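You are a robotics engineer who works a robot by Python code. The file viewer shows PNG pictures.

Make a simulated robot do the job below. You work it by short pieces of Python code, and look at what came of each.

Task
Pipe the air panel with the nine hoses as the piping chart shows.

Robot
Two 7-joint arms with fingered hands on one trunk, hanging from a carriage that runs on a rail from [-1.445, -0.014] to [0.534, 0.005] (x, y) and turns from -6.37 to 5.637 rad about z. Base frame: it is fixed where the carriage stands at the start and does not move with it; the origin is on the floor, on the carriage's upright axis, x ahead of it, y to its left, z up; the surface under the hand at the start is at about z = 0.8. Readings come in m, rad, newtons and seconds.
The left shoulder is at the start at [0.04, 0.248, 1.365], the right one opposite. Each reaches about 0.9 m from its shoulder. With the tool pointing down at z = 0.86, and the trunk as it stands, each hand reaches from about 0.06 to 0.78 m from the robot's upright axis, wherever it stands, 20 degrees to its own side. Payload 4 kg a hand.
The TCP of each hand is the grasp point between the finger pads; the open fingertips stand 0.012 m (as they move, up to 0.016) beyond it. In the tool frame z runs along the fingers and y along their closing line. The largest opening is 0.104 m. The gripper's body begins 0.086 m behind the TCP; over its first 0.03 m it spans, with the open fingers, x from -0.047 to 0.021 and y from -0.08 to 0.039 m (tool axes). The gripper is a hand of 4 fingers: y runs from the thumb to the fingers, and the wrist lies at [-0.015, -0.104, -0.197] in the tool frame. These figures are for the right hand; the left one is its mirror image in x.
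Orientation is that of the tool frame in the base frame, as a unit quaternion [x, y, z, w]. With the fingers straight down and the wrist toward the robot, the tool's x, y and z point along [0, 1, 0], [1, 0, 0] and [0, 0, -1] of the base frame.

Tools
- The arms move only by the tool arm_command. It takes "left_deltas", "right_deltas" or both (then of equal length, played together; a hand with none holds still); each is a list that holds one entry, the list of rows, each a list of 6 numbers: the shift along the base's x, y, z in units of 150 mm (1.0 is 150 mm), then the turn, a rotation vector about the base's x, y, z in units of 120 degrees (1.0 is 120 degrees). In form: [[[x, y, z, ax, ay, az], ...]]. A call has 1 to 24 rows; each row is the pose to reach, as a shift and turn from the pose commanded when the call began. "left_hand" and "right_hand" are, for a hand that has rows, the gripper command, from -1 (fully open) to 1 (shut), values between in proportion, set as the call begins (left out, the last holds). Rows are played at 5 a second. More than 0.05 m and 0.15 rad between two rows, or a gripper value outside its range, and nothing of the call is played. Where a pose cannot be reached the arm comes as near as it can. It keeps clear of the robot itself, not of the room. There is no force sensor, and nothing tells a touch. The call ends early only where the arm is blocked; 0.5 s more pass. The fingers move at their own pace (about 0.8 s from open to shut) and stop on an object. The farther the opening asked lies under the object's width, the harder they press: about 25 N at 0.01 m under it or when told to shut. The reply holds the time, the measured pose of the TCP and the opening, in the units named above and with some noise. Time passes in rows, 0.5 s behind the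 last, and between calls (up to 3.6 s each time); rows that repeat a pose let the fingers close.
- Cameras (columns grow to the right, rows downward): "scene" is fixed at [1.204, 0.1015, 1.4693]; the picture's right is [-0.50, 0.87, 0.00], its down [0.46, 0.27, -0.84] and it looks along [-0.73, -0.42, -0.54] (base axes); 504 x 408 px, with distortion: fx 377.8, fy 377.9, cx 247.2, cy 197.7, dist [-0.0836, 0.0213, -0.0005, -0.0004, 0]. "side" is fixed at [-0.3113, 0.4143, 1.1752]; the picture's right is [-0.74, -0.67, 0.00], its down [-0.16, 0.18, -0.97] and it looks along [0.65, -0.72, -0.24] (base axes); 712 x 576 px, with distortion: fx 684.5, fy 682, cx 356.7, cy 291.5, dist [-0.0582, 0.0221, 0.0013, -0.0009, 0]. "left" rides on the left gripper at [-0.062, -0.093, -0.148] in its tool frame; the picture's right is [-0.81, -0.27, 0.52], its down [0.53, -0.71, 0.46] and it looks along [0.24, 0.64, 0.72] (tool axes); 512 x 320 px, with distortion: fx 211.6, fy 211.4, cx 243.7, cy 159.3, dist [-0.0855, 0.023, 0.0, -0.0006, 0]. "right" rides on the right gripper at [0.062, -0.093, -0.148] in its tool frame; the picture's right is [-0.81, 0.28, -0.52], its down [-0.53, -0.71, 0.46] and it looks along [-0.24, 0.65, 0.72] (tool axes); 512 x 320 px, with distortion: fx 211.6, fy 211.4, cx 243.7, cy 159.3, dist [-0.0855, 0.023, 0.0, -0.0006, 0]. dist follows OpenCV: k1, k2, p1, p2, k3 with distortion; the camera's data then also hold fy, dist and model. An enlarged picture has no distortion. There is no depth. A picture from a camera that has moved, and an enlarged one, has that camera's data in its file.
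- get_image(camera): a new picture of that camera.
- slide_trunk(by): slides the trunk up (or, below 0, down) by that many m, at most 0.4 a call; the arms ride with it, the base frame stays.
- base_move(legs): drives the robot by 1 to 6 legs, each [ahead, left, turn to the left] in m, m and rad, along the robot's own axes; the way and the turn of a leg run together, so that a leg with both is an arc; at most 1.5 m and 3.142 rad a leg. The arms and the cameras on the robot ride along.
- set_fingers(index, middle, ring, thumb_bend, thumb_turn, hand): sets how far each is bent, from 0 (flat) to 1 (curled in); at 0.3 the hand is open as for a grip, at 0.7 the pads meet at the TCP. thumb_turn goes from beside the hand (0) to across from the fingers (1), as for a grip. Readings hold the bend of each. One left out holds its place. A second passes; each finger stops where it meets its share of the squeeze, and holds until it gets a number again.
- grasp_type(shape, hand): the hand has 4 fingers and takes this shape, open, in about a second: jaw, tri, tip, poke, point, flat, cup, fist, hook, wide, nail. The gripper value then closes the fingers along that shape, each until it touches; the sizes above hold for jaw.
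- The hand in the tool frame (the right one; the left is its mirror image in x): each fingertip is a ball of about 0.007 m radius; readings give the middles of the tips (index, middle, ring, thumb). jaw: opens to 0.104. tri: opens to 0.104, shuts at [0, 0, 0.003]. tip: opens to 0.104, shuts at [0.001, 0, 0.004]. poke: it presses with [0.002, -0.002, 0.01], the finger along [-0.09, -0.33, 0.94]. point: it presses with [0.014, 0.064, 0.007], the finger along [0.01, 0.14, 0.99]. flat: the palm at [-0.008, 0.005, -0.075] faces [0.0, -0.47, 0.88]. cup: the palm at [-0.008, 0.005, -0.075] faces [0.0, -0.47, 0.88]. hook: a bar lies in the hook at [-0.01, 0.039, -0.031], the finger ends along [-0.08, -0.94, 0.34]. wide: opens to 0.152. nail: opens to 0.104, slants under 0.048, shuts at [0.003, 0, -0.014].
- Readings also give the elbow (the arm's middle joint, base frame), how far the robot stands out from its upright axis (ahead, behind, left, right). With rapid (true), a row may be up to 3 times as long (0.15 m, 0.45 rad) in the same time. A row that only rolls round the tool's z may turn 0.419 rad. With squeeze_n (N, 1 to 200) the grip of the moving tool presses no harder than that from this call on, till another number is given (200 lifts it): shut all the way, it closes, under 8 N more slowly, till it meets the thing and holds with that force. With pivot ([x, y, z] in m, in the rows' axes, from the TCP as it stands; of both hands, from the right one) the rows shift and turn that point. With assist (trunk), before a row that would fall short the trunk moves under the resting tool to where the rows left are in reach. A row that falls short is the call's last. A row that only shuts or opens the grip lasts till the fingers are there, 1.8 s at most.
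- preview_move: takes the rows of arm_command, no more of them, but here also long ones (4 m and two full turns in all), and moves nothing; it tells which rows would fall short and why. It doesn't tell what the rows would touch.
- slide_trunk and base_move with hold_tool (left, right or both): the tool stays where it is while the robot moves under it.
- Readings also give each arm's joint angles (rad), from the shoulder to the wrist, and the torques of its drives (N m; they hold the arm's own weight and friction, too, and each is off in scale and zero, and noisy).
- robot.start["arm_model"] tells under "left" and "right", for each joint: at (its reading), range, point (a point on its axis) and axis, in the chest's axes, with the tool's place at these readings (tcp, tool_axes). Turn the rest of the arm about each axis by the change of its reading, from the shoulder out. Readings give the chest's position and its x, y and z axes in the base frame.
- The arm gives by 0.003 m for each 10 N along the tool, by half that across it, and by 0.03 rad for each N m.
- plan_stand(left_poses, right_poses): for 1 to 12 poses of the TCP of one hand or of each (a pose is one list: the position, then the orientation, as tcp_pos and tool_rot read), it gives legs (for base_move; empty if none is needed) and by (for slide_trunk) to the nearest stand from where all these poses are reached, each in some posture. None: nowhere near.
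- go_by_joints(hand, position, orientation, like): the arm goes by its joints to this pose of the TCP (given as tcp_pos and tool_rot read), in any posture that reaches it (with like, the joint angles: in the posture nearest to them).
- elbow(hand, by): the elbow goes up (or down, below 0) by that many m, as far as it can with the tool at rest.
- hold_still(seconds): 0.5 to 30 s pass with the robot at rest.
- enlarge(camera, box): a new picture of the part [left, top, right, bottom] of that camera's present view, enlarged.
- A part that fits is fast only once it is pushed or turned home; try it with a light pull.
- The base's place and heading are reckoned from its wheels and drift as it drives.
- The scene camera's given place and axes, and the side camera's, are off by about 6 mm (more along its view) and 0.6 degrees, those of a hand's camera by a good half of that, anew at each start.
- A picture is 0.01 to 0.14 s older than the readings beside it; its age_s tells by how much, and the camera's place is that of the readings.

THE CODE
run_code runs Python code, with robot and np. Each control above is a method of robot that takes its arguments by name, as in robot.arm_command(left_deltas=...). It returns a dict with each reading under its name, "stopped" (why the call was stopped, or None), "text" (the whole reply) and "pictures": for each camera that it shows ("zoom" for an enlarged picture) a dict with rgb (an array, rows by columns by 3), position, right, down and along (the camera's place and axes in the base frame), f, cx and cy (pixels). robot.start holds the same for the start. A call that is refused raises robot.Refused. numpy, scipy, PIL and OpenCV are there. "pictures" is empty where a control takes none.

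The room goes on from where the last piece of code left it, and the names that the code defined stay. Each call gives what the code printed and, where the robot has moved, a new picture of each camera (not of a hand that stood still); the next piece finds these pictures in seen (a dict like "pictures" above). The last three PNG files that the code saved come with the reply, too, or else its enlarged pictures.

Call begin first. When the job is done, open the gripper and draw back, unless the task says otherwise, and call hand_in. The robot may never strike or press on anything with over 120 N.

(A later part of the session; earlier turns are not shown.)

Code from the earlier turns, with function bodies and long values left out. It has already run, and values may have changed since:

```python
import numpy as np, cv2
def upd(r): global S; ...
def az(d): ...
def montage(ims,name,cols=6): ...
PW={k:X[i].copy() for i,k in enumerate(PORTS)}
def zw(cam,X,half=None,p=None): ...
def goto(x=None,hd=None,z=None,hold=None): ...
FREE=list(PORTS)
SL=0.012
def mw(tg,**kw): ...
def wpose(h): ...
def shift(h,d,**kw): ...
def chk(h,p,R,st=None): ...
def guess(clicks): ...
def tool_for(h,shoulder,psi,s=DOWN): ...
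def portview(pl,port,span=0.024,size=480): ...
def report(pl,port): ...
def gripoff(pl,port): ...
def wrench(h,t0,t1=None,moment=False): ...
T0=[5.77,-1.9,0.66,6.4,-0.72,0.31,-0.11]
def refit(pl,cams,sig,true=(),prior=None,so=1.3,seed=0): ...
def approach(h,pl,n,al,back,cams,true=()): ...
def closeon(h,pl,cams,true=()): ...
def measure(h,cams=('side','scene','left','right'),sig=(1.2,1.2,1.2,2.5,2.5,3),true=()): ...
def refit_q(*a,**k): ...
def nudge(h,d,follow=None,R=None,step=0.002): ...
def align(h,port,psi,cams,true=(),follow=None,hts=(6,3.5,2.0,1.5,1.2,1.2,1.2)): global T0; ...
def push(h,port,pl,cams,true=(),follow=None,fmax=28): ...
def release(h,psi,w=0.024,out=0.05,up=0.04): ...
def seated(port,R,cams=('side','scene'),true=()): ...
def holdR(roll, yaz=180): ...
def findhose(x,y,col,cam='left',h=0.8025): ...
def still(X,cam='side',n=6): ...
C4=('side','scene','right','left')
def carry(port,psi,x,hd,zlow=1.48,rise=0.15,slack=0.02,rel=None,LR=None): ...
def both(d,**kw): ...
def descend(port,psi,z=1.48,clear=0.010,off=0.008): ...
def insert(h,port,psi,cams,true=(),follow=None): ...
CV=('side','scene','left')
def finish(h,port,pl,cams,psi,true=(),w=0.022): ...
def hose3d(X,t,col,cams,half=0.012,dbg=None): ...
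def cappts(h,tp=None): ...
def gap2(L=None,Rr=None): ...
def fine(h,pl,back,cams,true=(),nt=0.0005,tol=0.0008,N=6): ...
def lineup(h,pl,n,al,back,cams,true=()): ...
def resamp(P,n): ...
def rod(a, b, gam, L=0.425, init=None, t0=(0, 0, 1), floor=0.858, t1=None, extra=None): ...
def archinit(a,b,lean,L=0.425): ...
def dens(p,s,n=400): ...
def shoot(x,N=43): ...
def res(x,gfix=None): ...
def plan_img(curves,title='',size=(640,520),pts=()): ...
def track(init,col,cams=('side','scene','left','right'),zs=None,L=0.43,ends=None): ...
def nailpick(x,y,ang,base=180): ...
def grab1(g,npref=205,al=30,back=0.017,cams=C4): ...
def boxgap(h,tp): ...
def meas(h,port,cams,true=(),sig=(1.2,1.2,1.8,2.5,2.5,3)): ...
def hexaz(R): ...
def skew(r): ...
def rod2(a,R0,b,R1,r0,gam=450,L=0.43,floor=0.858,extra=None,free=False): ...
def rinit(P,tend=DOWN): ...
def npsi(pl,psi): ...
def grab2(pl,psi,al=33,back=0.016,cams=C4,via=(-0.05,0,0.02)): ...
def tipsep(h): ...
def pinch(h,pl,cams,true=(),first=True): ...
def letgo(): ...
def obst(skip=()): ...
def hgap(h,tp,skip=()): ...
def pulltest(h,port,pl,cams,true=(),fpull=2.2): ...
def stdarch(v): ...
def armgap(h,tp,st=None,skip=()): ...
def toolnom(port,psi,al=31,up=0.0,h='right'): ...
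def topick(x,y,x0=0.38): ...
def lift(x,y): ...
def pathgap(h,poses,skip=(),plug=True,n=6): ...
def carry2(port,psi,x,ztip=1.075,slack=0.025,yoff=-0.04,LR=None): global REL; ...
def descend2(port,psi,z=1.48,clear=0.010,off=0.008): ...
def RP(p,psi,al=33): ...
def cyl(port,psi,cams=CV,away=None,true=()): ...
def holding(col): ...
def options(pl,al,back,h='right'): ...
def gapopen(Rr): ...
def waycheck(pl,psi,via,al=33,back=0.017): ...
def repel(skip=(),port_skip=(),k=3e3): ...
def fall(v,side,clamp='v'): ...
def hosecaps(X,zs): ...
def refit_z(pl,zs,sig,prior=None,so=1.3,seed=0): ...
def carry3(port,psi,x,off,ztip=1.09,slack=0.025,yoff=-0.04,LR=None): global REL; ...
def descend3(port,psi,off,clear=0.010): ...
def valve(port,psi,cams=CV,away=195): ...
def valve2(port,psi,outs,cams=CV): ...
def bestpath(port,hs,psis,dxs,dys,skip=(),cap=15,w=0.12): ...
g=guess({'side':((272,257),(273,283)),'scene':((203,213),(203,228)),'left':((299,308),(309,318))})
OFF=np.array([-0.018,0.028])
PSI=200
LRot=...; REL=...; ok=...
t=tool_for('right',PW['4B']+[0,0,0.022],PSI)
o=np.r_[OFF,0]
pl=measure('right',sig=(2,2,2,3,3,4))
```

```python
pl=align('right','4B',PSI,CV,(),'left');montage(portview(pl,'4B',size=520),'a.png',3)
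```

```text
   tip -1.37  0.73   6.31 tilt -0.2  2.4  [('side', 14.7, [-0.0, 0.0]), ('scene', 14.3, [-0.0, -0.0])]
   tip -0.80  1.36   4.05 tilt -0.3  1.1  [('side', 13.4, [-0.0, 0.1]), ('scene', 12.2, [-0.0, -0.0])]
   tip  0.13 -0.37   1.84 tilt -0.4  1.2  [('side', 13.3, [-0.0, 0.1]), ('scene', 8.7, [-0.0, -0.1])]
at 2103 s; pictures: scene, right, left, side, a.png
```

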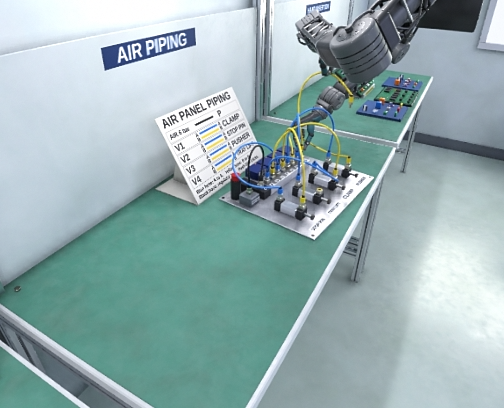

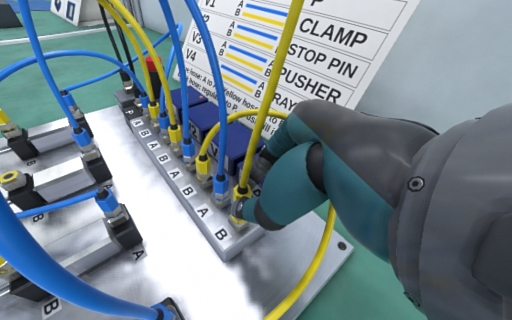

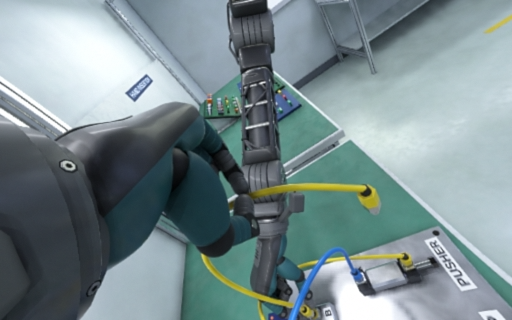

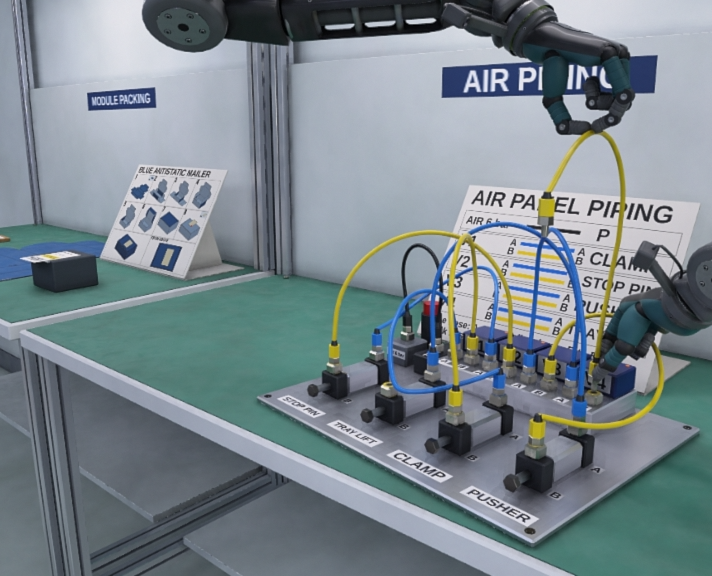

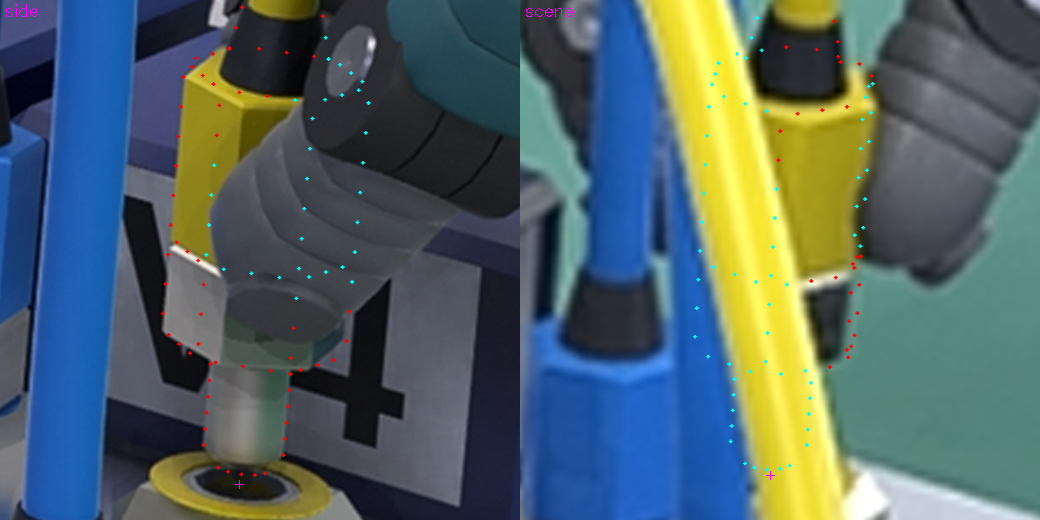

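```python
FREE.remove('4B')
pl,st=push('right','4B',pl,CV,(),'left');print(st);ims=portview(pl,'4B',size=400)
if st=='home':
    pl,held=pulltest('right','4B',pl,CV,());print(held)
    if held:
        pl=finish('right','4B',pl,CV,PSI)
        for d in [az(190)*0.02+[0,0,0.02],az(150)*0.02+[0,0,0.03]]: shift('right',d,step=0.008,quiet=True)
        q=seated('4B',pl[1],('side','scene','right'));ims+=[cv2.resize(i,(400,400)) for i in q[2][:3]]
montage(ims,'a.png',3)
```

```text
cmd [-0.1  0.3 -3.8] moved [ 0.5 -0.8 -1.8] F [ 0.5 -0.6  1.4]   tip  1.86 -0.50   0.43 tilt  0.6 -0.7  [('side', 13.0, [-0.1, 0.1]), ('scene', 7.9, [0.0, -0.0])]
cmd [-1.5  0.4 -2.5] moved [-1.6  1.2 -0.6] F [-1.8  0.7  8.4]   tip  1.89 -0.36  -0.23 tilt  1.5  1.6  [('side', 14.5, [0.0, 0.0]), ('scene', 10.0, [-0.0, -0.0])]
not entering
at 2107 s; pictures: scene, left, side, a.png
```

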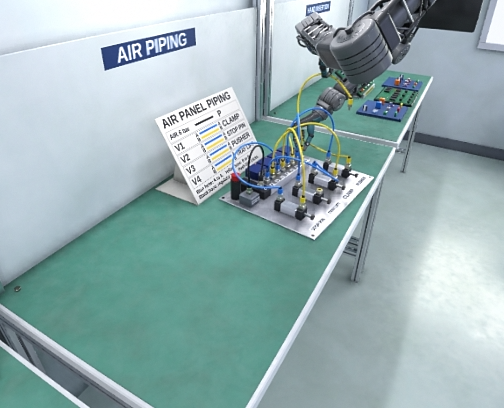

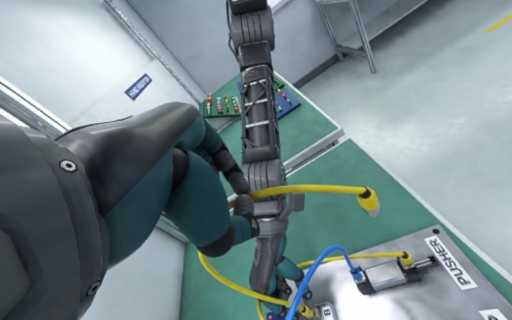

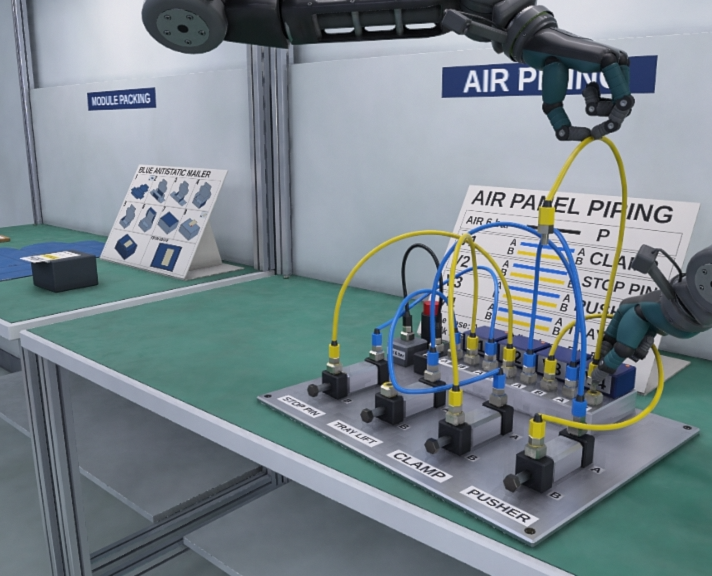

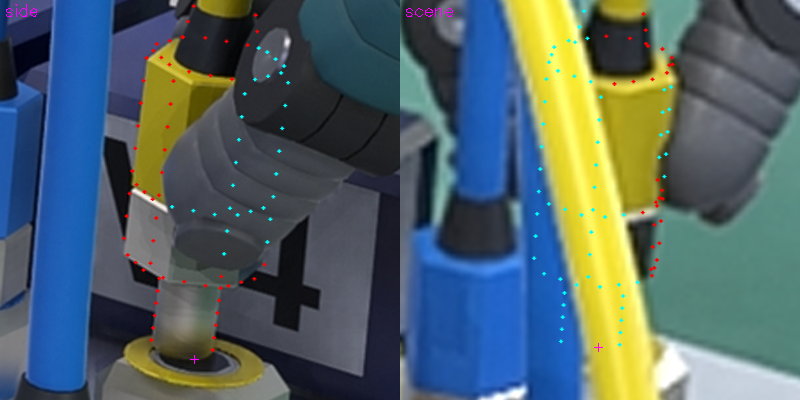

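```python
nudge('right',[0.5,0,7],'left')
pl,d,tilt=meas('right','4B',CV,())
pl=align('right','4B',PSI,CV,(),'left',hts=(4,2.5,1.5,1.0,0.8,0.8,0.8));montage(portview(pl,'4B',size=520),'a.png',3)
```

```text
tip  0.69 -0.06   2.70 tilt -0.3  0.6  [('side', 14.5, [-0.0, 0.0]), ('scene', 10.7, [-0.0, -0.0])]
   tip -1.13  1.01   4.38 tilt -0.1  0.7  [('side', 14.5, [-0.1, 0.1]), ('scene', 13.1, [-0.0, -0.1])]
   tip  0.34 -0.30   1.63 tilt  0.7  0.3  [('side', 13.6, [-0.0, 0.1]), ('scene', 9.9, [-0.0, -0.0])]
at 2112 s; pictures: scene, right, left, side, a.png
```

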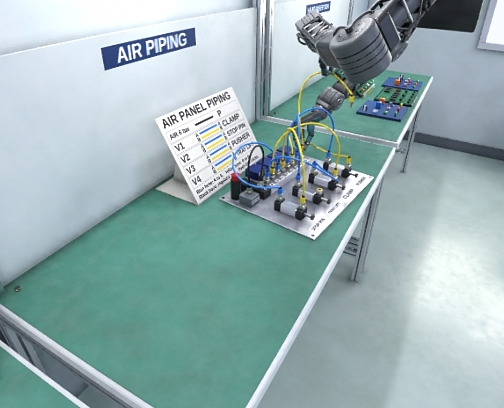

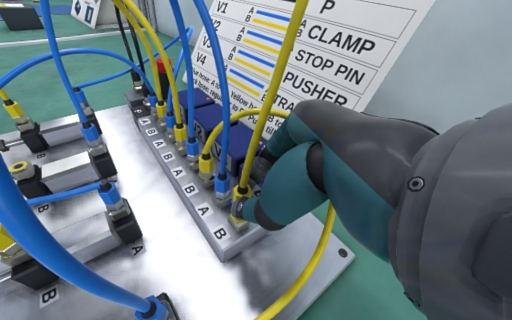

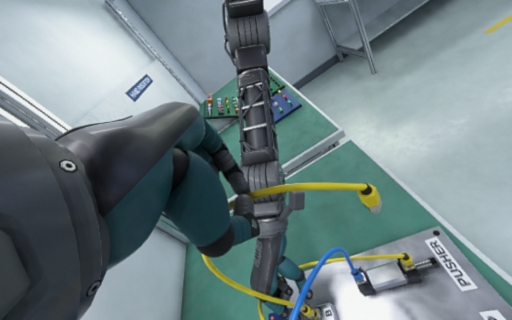

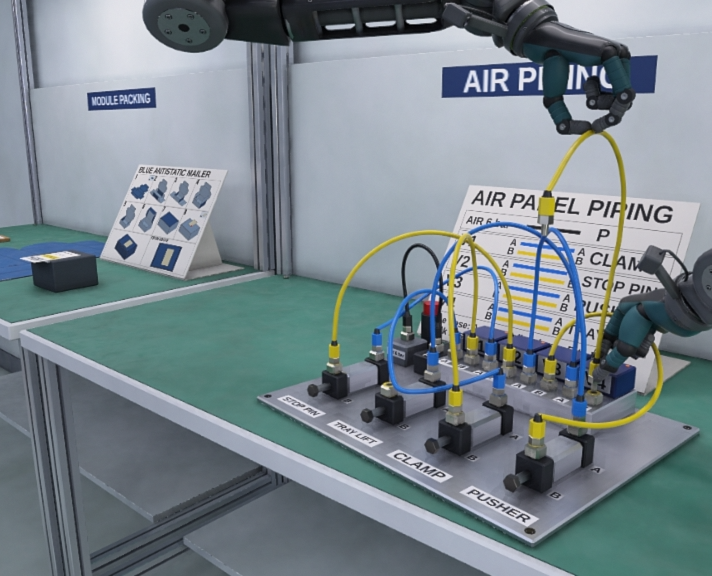

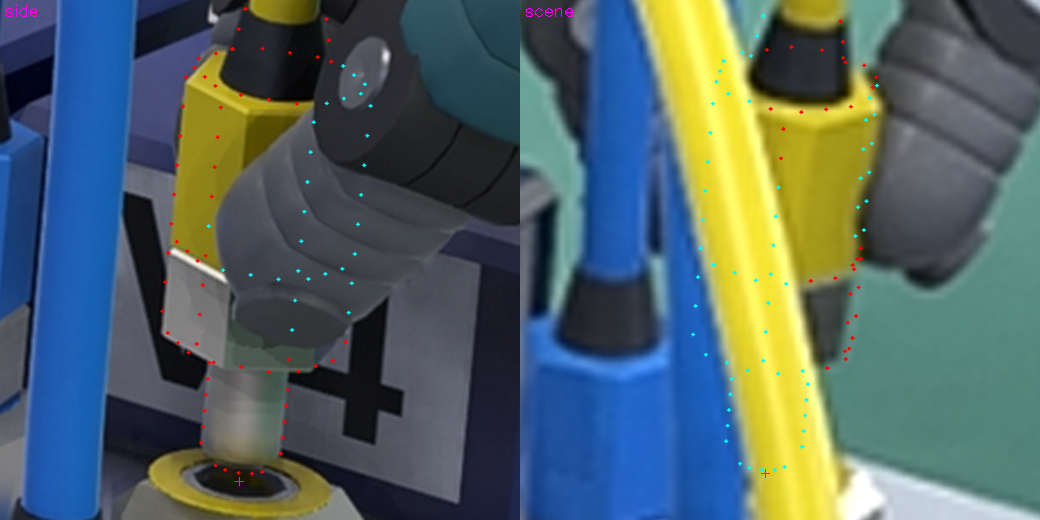

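```python
d=(pl[0]+pl[1].as_matrix()[:,2]*SL-PW['4B'])*1e3;st='try'
for i in range(8):
    lat=np.clip(-0.8*d[:2]+[-0.3,0.15],-1.2,1.2);dz=-1.6 if np.hypot(*d[:2])<0.8 or d[2]<-1 else (0.0 if d[2]>0.4 else 1.2)
    ok,m=nudge('right',[*lat,dz],'left');F=wrench('right',T0)[0];print('cmd',np.round([*lat,dz],1),'F',np.round(F,1),end='')
    pl,d,tilt=meas('right','4B',CV,())
    if d[2]<-1.7: st='in';break
    if F[2]>6: st='rim';break
print(st);montage(portview(pl,'4B',size=520),'a.png',3)
```

```text
cmd [-0.6  0.4 -1.6] F [-0.3  0.5  0.4]   tip -0.18  0.02   0.63 tilt  0.6 -1.0  [('side', 13.4, [-0.0, 0.0]), ('scene', 12.3, [-0.0, -0.1])]
cmd [-0.2  0.1 -1.6] F [ 1.8 -0.2 -2. ]   tip -0.63  0.36  -0.53 tilt  1.5  0.3  [('side', 12.5, [-0.1, 0.1]), ('scene', 10.7, [-0.0, -0.1])]
cmd [ 0.2 -0.1 -1.6] F [1.6 0.3 1.2]   tip -0.58  1.19  -1.06 tilt  0.8  2.2  [('side', 12.7, [-0.0, 0.1]), ('scene', 10.6, [-0.0, -0.1])]
cmd [ 0.2 -0.8 -1.6] F [-3.2  3.4  5.1]   tip -0.54  1.52  -2.60 tilt  1.7  2.1  [('side', 10.5, [-0.1, 0.1]), ('scene', 11.5, [-0.0, -0.1])]
in
at 2119 s; pictures: scene, right, left, side, a.png
```

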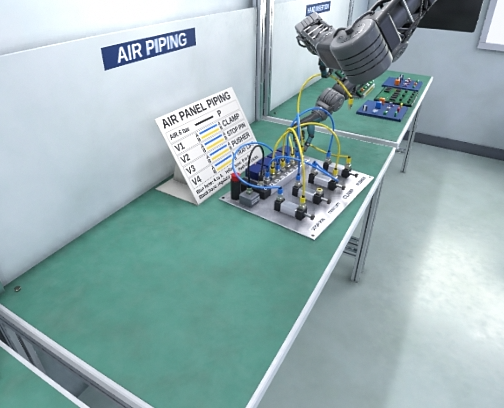

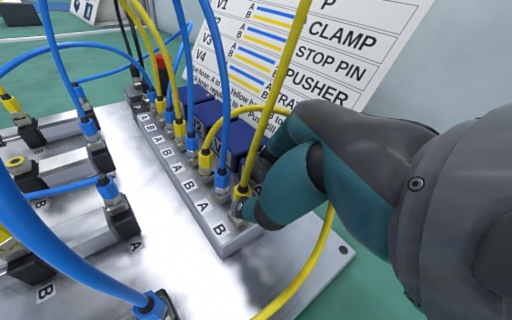

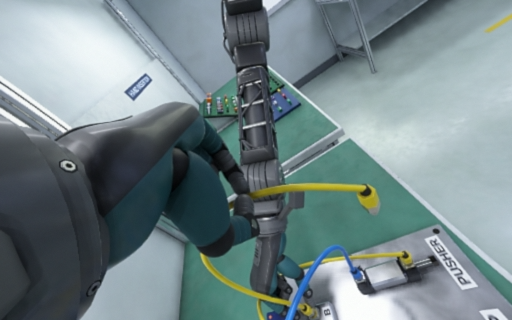

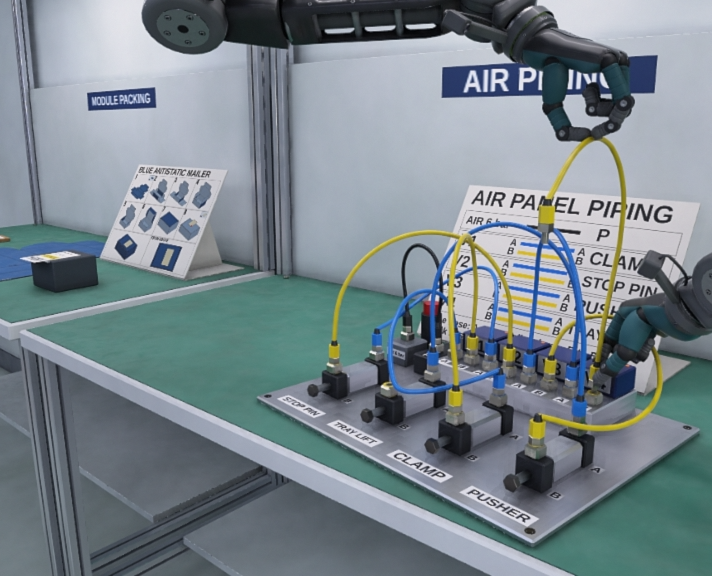

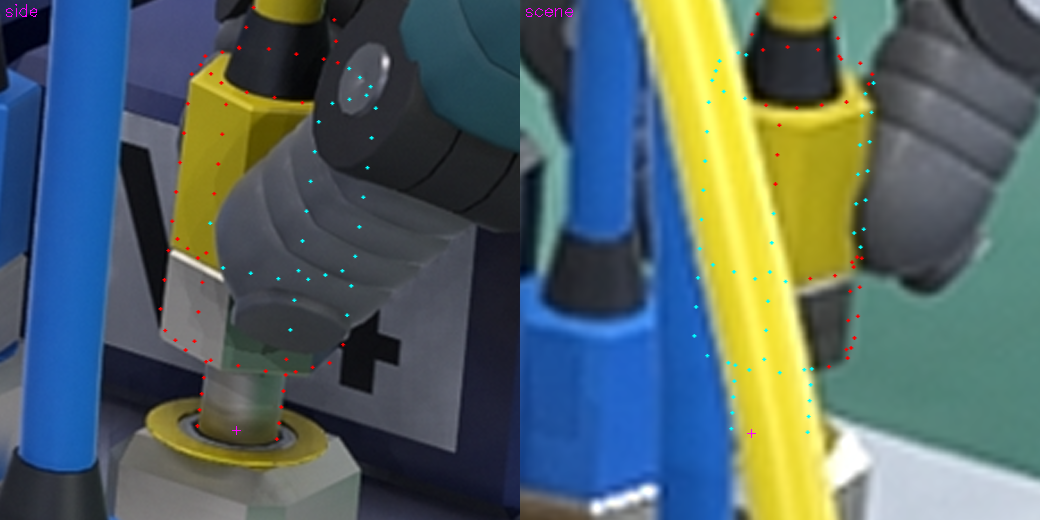

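```python
st='steps'
for i in range(9):
    F=wrench('right',T0)[0];lat=np.clip(F[:2]*0.15-0.3*gripoff(pl,'4B')[:2],-0.8,0.8)
    ok,m=nudge('right',[*lat,-3],'left' if d[2]>-6 else None);F=wrench('right',T0)[0];print('cmd',np.round(lat,1),'F',np.round(F,1),end='')
    pl,d,tilt=meas('right','4B',CV,())
    if d[2]<-11.5: st='home';break
    if F[2]>26 or tilt>9 or not ok: st='force';break
print(st);ims=portview(pl,'4B',size=420)
if st=='home':
    pl,held=pulltest('right','4B',pl,CV,());print(held);ims+=portview(pl,'4B',size=420)
montage(ims,'a.png',4)
```

```text
cmd [-0.1  0.3] F [-2.9  3.2  5.7]   tip -0.33  1.00  -5.92 tilt -0.9  1.9  [('side', 11.6, [0.0, -0.1]), ('scene', 8.1, [0.1, 0.1])]
cmd [-0.5  0.4] F [-3.3  2.9  8.2]   tip -0.34  0.86  -6.32 tilt -1.3  1.4  [('side', 10.6, [-0.0, 0.0]), ('scene', 7.6, [0.1, -0.0])]
cmd [-0.6  0.4] F [-3.5  2.9 10.8]   tip -0.50  1.05  -7.30 tilt -1.5  2.7  [('side', 12.0, [-0.0, 0.0]), ('scene', 8.2, [0.0, 0.0])]
cmd [-0.6  0.5] F [-4.7  2.9 15.1]   tip -0.39  0.89  -8.23 tilt -2.5  3.5  [('side', 12.3, [0.0, -0.0]), ('scene', 9.1, [0.0, 0.0])]
cmd [-0.8  0.7] F [-1.9  1.9 11.5]   tip -0.35  1.11 -11.99 tilt -1.0  3.9  [('side', 12.1, [-0.0, 0.0]), ('scene', 6.7, [0.0, -0.0])]
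home
seat F [-0.2  0.8 12.9]   tip -0.51  1.04 -11.84 tilt -1.3  3.6  [('side', 12.6, [-0.0, 0.1]), ('scene', 6.3, [0.0, -0.1])]
up 6.0 F [ 0.1 -1.2  4.1]; up 2.9 F [-0.2 -1.2  1.5]; up 1.9 F [ 2.  -1.5 -2.7]; up 1.1 F [ 2.  -1.6 -3.6]; 
   tip -0.40  0.84 -11.65 tilt  1.1 -0.1  [('side', 11.1, [-0.0, 0.1]), ('scene', 14.6, [0.1, -0.0])]
   tip -0.49  1.06 -11.64 tilt  0.5  1.5  [('side', 11.3, [-0.0, 0.0]), ('scene', 8.1, [0.1, -0.0])]
reseat F [1.7 0.2 0.9] HELD
True
at 2135 s; pictures: scene, right, left, side, a.png
```

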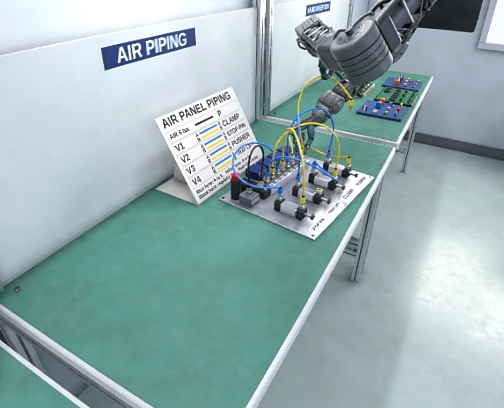

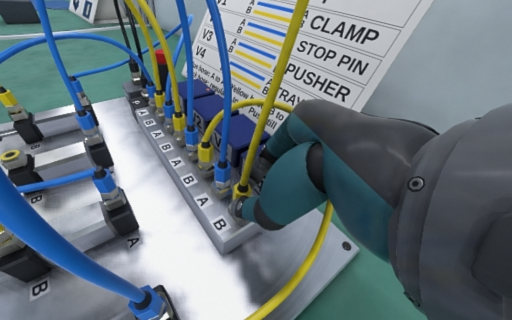

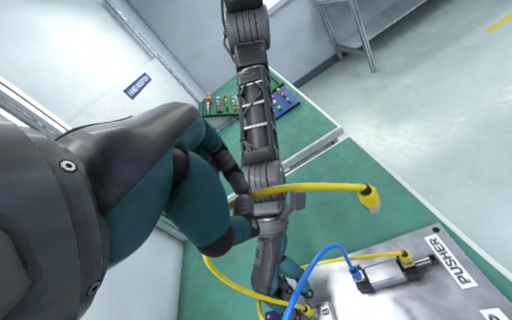

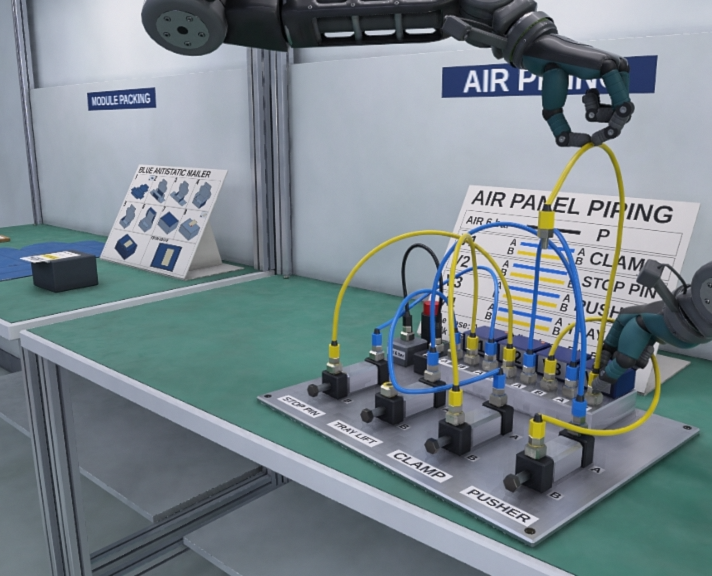

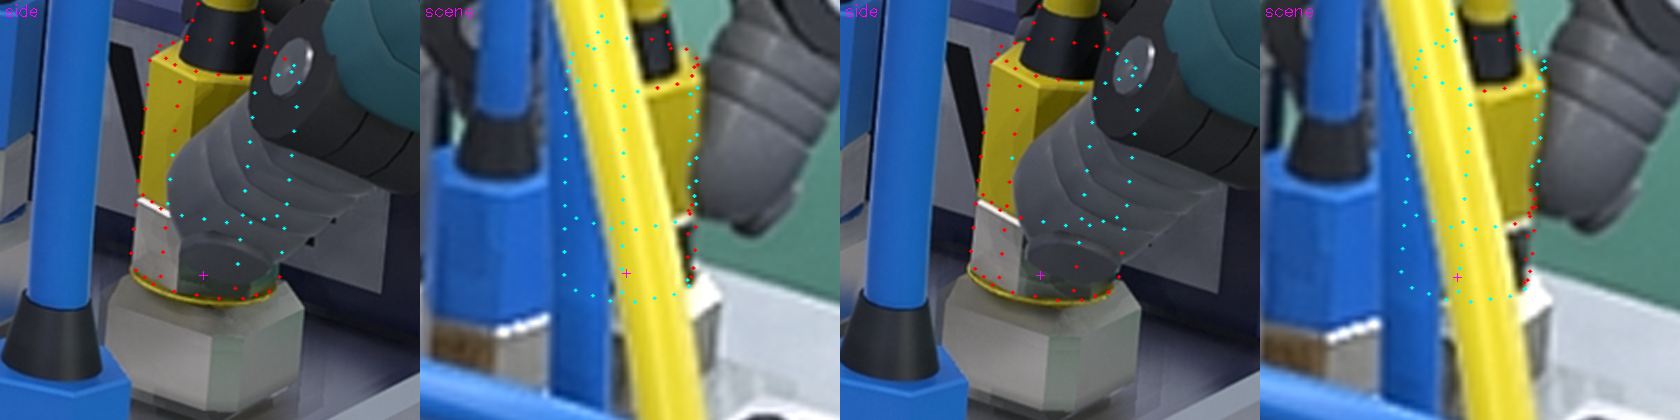

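```python
pl=finish('right','4B',pl,CV,PSI)
for dd in [az(190)*0.02+[0,0,0.02],az(150)*0.02+[0,0,0.03],[-0.008,0,0.035]]: shift('right',dd,step=0.008,quiet=True)
q=seated('4B',pl[1],('side','scene','right'));montage([cv2.resize(i,(400,400)) for i in q[2][:3]]+[cv2.resize(zw('side',wpose('right')[0],half=80)['rgb'],(500,400))],'a.png',4)
```

```text
final F [-5.2  2.9 14. ]   tip -0.58  0.89 -11.66 tilt -0.9  2.0  [('side', 12.4, [-0.1, 0.1]), ('scene', 7.5, [0.0, -0.1])]
right open 0.023 [[0.0002, 0.0183, 0.0034], [-0.0006, -0.019, 0.0035]] dev [-1.3  2.2 -1.1]
4B gap -0.20 plug [-0.0037 -0.3689  0.8534] axis [-0.0042  0.0377 -0.9993] [('side', 28.4, [-0.0, 0.1]), ('scene', 6.8, [0.0, -0.1]), ('right', 21.0, [0.2, -0.6])]
at 2145 s; pictures: scene, right, side, a.png
```

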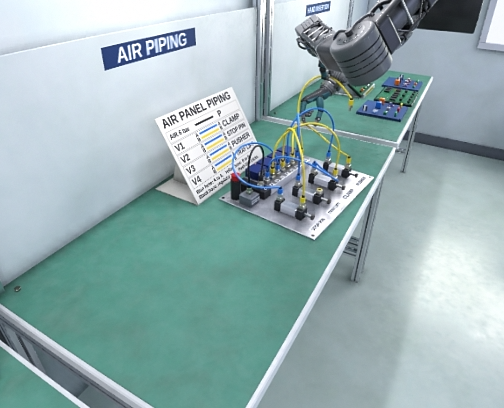

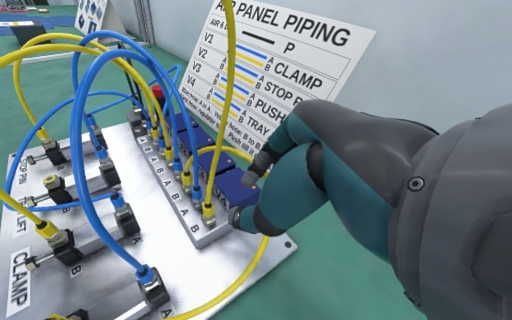

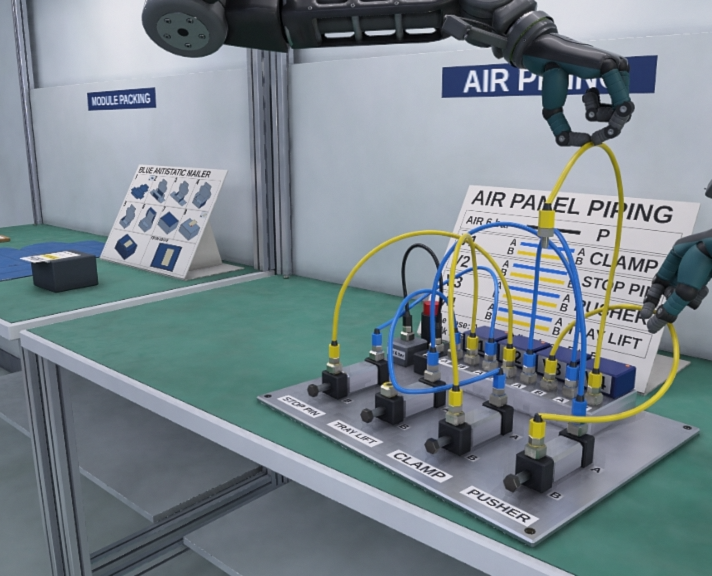

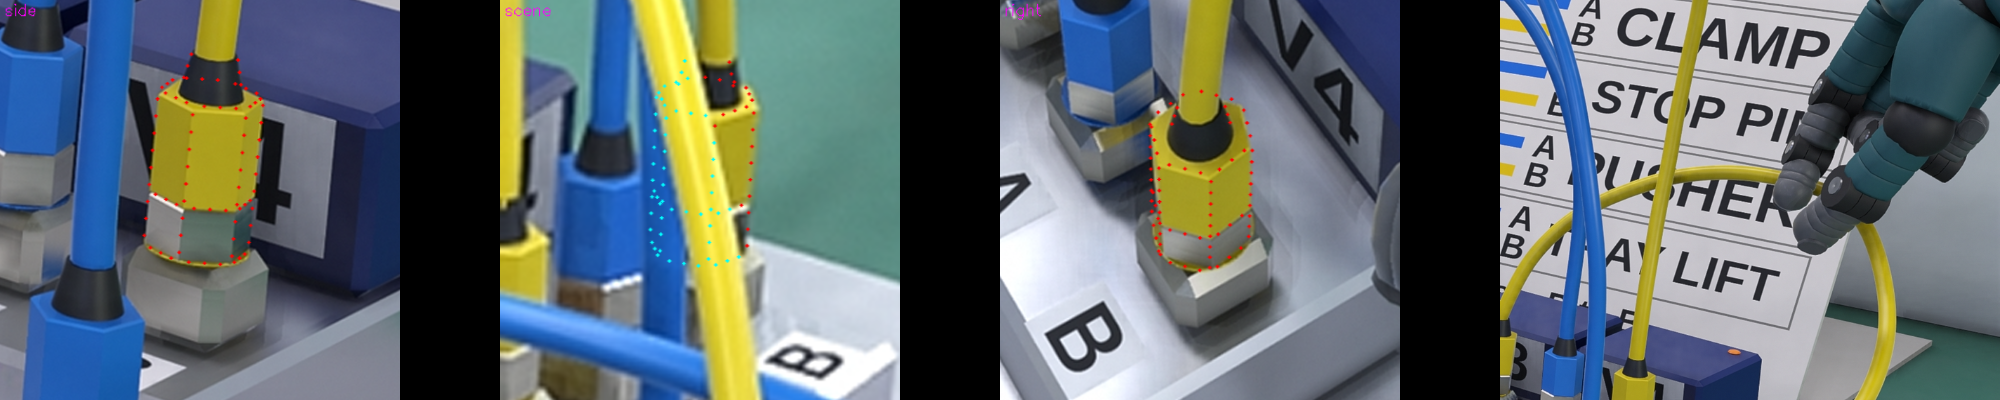

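```python
shift('right',[-0.02,0.005,0.04],step=0.008,quiet=True)
montage([cv2.resize(zw(k,wpose('right')[0]-[0,0,0.03],half=h)['rgb'],(600,480)) for k,h in(('side',80),('left',120))],'a.png',2);print(hgap('right',wpose('right')))
```

```text
{'hose3B': (44, 0), 'hose4A': (98, 0), 'hose3A': (100, 3)}
at 2147 s; pictures: scene, right, side, a.png
```

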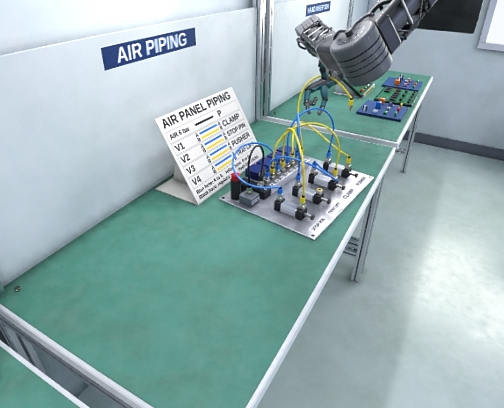

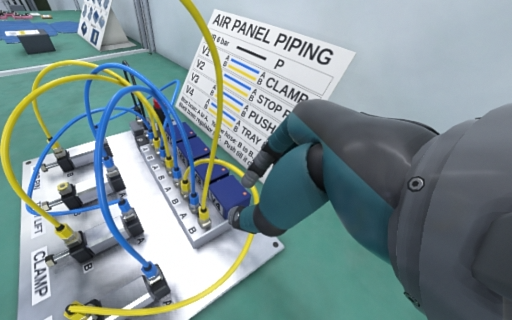

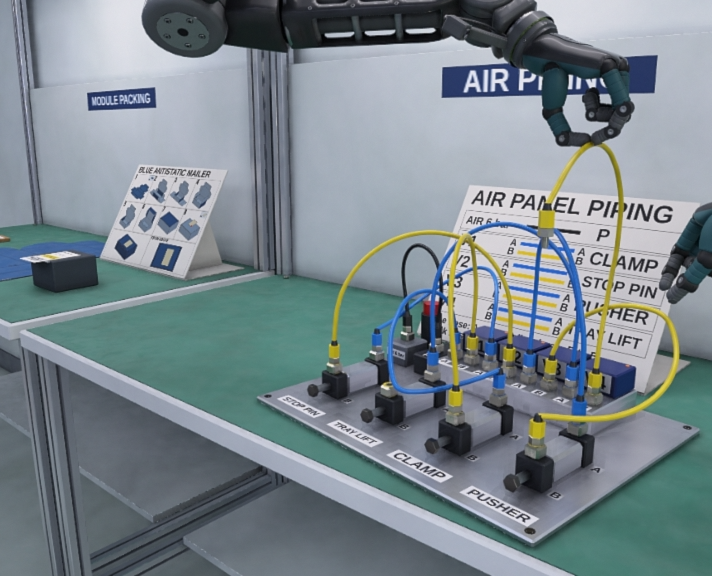

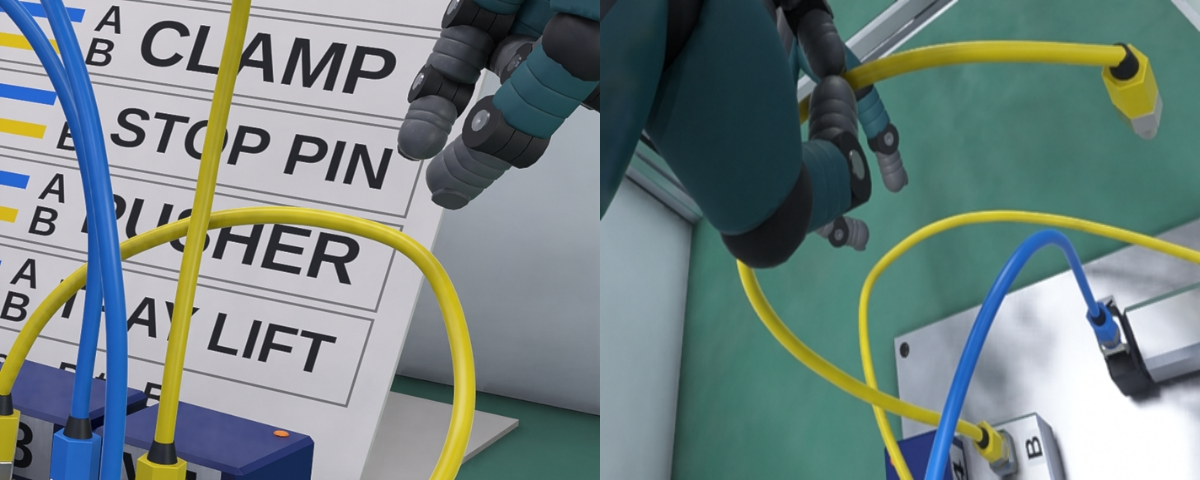

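```python
goto(z=1.60,hold='left')
mw({'left':(np.array([0.025,-0.312,1.158]),holdR(20,165))},step=0.008,rstep=0.04,hold=1)
goto(0.03,hold='both')
W=[wpose('right'),RP((-0.115,-0.28,1.13),185),RP((-0.07,-0.18,1.12),160)]
print(pathgap('right',W,plug=False),[round(gap2(None,w),3) for w in W])
for w in W[1:]:
    chk('right',*w)
    if not mw({'right':w},step=0.025,rstep=0.1,quiet=True): break
upd(robot.hold_still(seconds=15))
```

```text
stand [ -0.1065 -85.0893   1.6007] [-0.1069, 0.0003, -1.482]
left at [ 0.0248 -0.3128  1.1585] err mm [-0.9 -0.5  0.9] deg [0.13 0.1  0.21] open 0.0001
stand [  0.0286 -85.0494   1.5992] [0.03, -0.0008, -1.48]
(121, 'hose3A', 'part', 0, 'leg', 1) [np.float64(0.096), np.float64(0.114), np.float64(0.135)]
right [-0.44  1.21 -0.69  2.29 -0.38 -0.45  1.89] err 0.0 margin 0.23 elbow [-0.51 -0.05  1.47]
right [-0.49  0.96 -1.1   2.31 -0.99 -1.06  2.34] err 0.0 margin 0.2 elbow [-0.47  0.    1.41]
at 2174 s; pictures: scene, right, left, side
```

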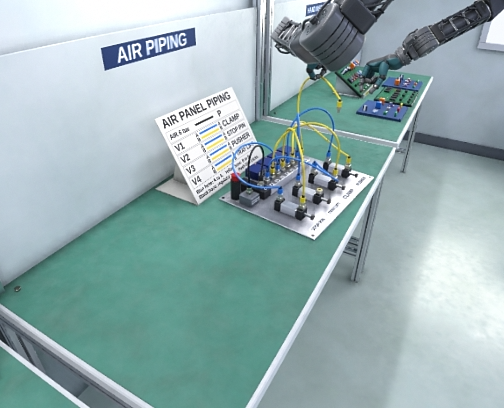

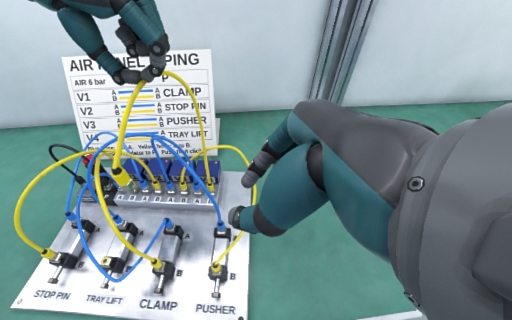

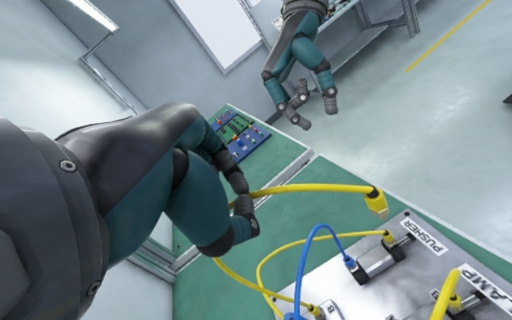

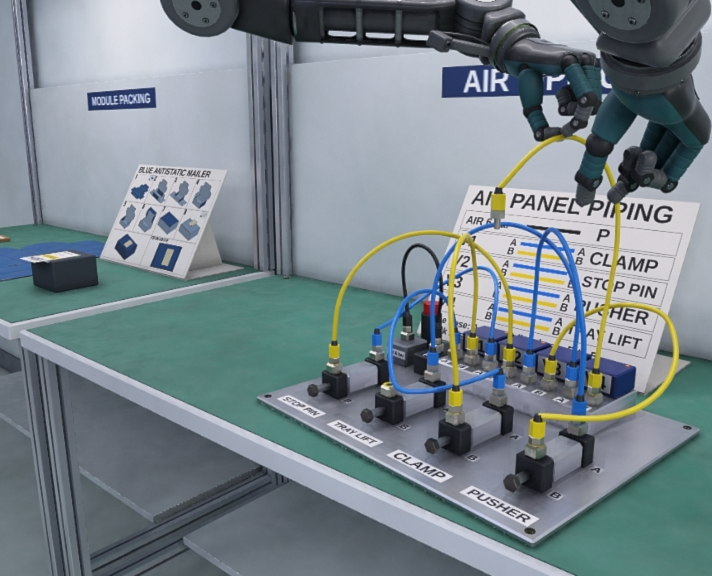

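```python
g=guess({'side':((499,190),(497,229)),'scene':((339,99),(338,113)),'left':((372,192),(385,219)),'right':((116,168),(131,191))})
still(g[0],n=3);pl=refit(g,C4,(3,3,3,5,5,25));montage(list(pl[2]),'a.png',4)
options(pl,33,0.017)
```

```text
guess [ 0.0629 -0.2286  1.0669] [ 0.0064  0.0307 -0.9995] 0.043197815491418545 [0.0012 0.0023 0.0021 0.001  0.0006 0.001  0.0017 0.0011]
motion px 2669
motion px 926
motion px 2346
plug [ 0.0628 -0.2286  1.0791] axis [-0.0052  0.0014 -1.    ] [('side', 29.7, [0.0, -0.0]), ('scene', 32.4, [-0.0, -0.0]), ('right', 20.6, [0.7, -0.3]), ('left', 21.3, [0.4, -1.6])]
psi 131 gap 0.067 ('err 0.000 margin 0.55 forearm 236 hose1B', [-0.5, 0.1, -1.0, 1.9, -1.2, -1.3, 2.3]) {'hose3A': (68, 0), 'hose1B': (70, 3), 'hose4A': (120, 0)} {'hose3A': (82, 0), 'hose1B': (92, 3), 'hose4A': (152, 0)}
psi 251 gap -0.019 ('err 0.000 margin 0.62 forearm 175 hose3A', [0.3, 0.7, -1.2, 1.9, 1.2, -0.8, -0.2]) {'hose3A': (61, 11), 'hose1B': (65, 0), 'hose4A': (86, 11)} {'hose3A': (46, 11), 'hose4A': (71, 11), 'hose1B': (71, 0)}
psi 191 gap 0.019 ('err 0.000 margin 0.37 forearm 217 hose3A', [-0.2, 0.7, -1.0, 2.1, -0.4, -0.7, 1.5]) {'hose3A': (60, 11), 'hose1B': (73, 0), 'hose4A': (107, 1)} {'hose3A': (54, 0), 'hose1B': (99, 0), 'hose4A': (117, 0)}
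at 2193 s; pictures: scene, side, a.png
```

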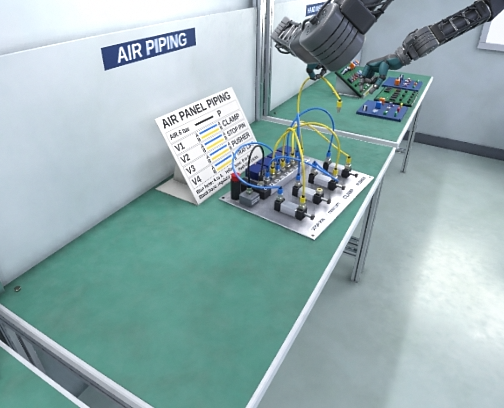

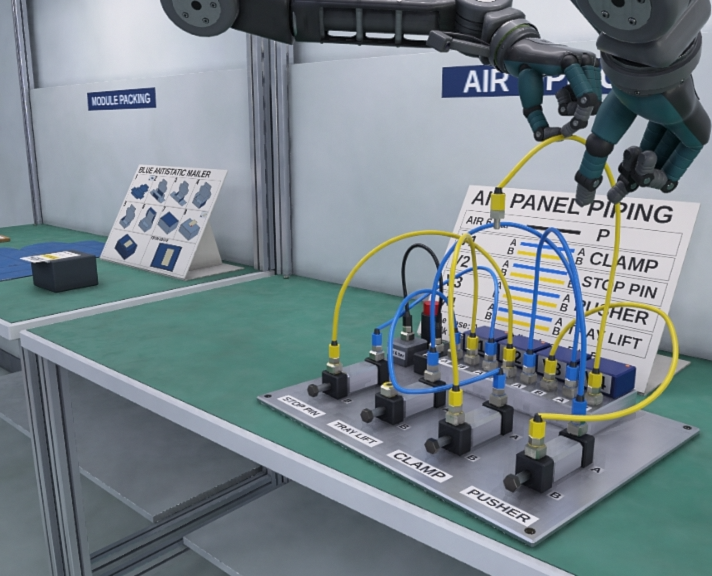

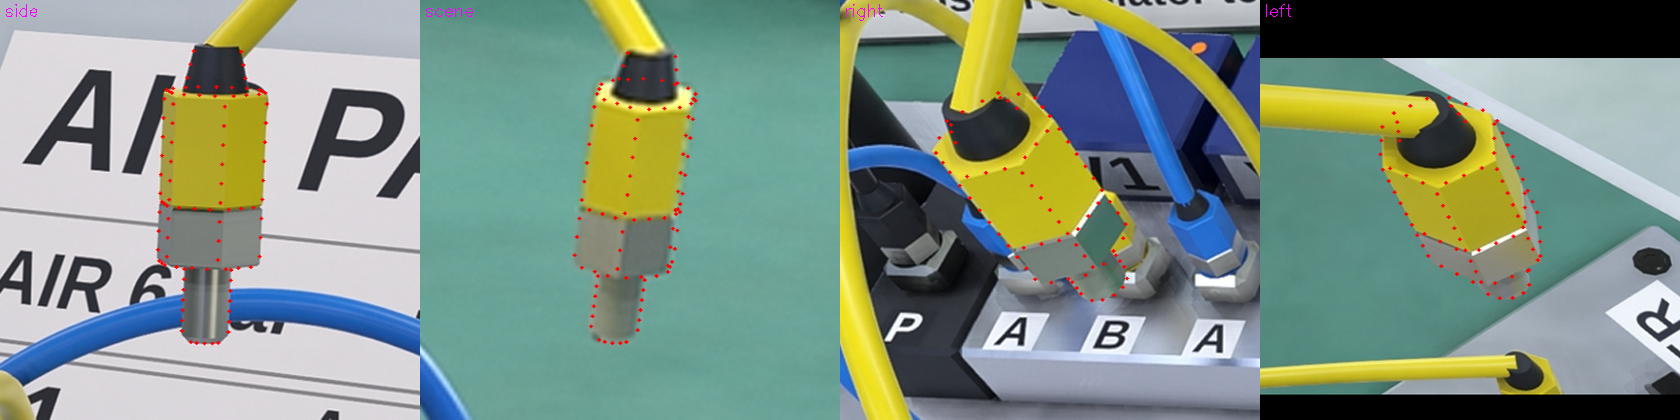

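```python
via=(-0.025,0.02,0.01)
if waycheck(pl,131,via): pl,ok=grab2(pl,131,33,0.017,via=via)
```

```text
hands 0.067 open 0.072 hoses (68, 'hose3A', 'part', 0, 'leg', 2) ('err 0.000 margin 0.47 forearm 283 hose1B', [-0.6, 0.3, -1.0, 2.0, -1.2, -1.4, 2.4])
gap 0.0671938250173194 0.09208431195244847
right at [ 0.0411 -0.1988  1.0982] err mm [ 1.6  2.2 -0.4] deg [0.22 0.24 0.04] open 0.0244
plug [ 0.0638 -0.2285  1.0794] axis [ 0.0147  0.0027 -0.9999] [('side', 25.6, [-0.1, 0.0]), ('scene', 27.7, [-0.1, -0.1]), ('right', 18.9, [1.1, -0.3]), ('left', 21.9, [-0.6, -2.1])]
plug [ 0.0635 -0.229   1.0792] axis [ 0.0069 -0.0073 -0.9999] [('side', 31.1, [-0.1, 0.1]), ('scene', 28.4, [-0.0, -0.0]), ('right', 16.5, [-0.8, -1.0]), ('left', 27.0, [0.1, -2.0])]
plug [ 0.0633 -0.2286  1.0791] axis [ 0.0012  0.0016 -1.    ] [('side', 30.7, [-0.0, -0.0]), ('scene', 20.4, [-0.1, 0.0]), ('right', 9.0, [1.2, 0.7]), ('left', 26.4, [0.2, -1.5])]
pinch centre rel. shoulder: back 18.2 n -3.2 y 0.8 | alpha 33.5 skew 0.2 roll 0.3
cmd [-1.5  1.5 -0.6] moved [-2.5  2.6 -2.4]
pinch centre rel. shoulder: back 15.7 n 1.6 y 0.7 | alpha 33.7 skew 0.4 roll 0.9
cmd [ 0.4 -0.4  0.7] moved [ 1.2 -0.6  1.2]
pinch centre rel. shoulder: back 16.4 n -0.2 y -0.5 | alpha 33.5 skew 0.3 roll 0.6
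right open 0.0066 [[0.001, 0.0112, 0.004], [0.0, -0.014, 0.0025]] dev [-0.1  0.   0.1]
right open 0.0057 [[0.0008, 0.0111, 0.0054], [0.0, -0.0131, 0.0034]] dev [ 0.   0.  -0.1]
right open 0.0053 [[0.0016, 0.0107, 0.0041], [0.0007, -0.012, 0.0025]] dev [0.1 0.  0. ]
plug [ 0.0627 -0.229   1.0789] axis [ 0.0096  0.0026 -1.    ] [('side', 23.6, [-0.0, 0.1]), ('scene', 23.9, [-0.1, -0.1]), ('right', 4.2, [0.6, 0.2]), ('left', 11.4, [-0.1, -2.0])]
pinch centre rel. shoulder: back 17.9 n -1.1 y -1.0 | alpha 33.2 skew -0.2 roll 5.9
OK
at 2203 s; pictures: scene, right, side, a.png
```

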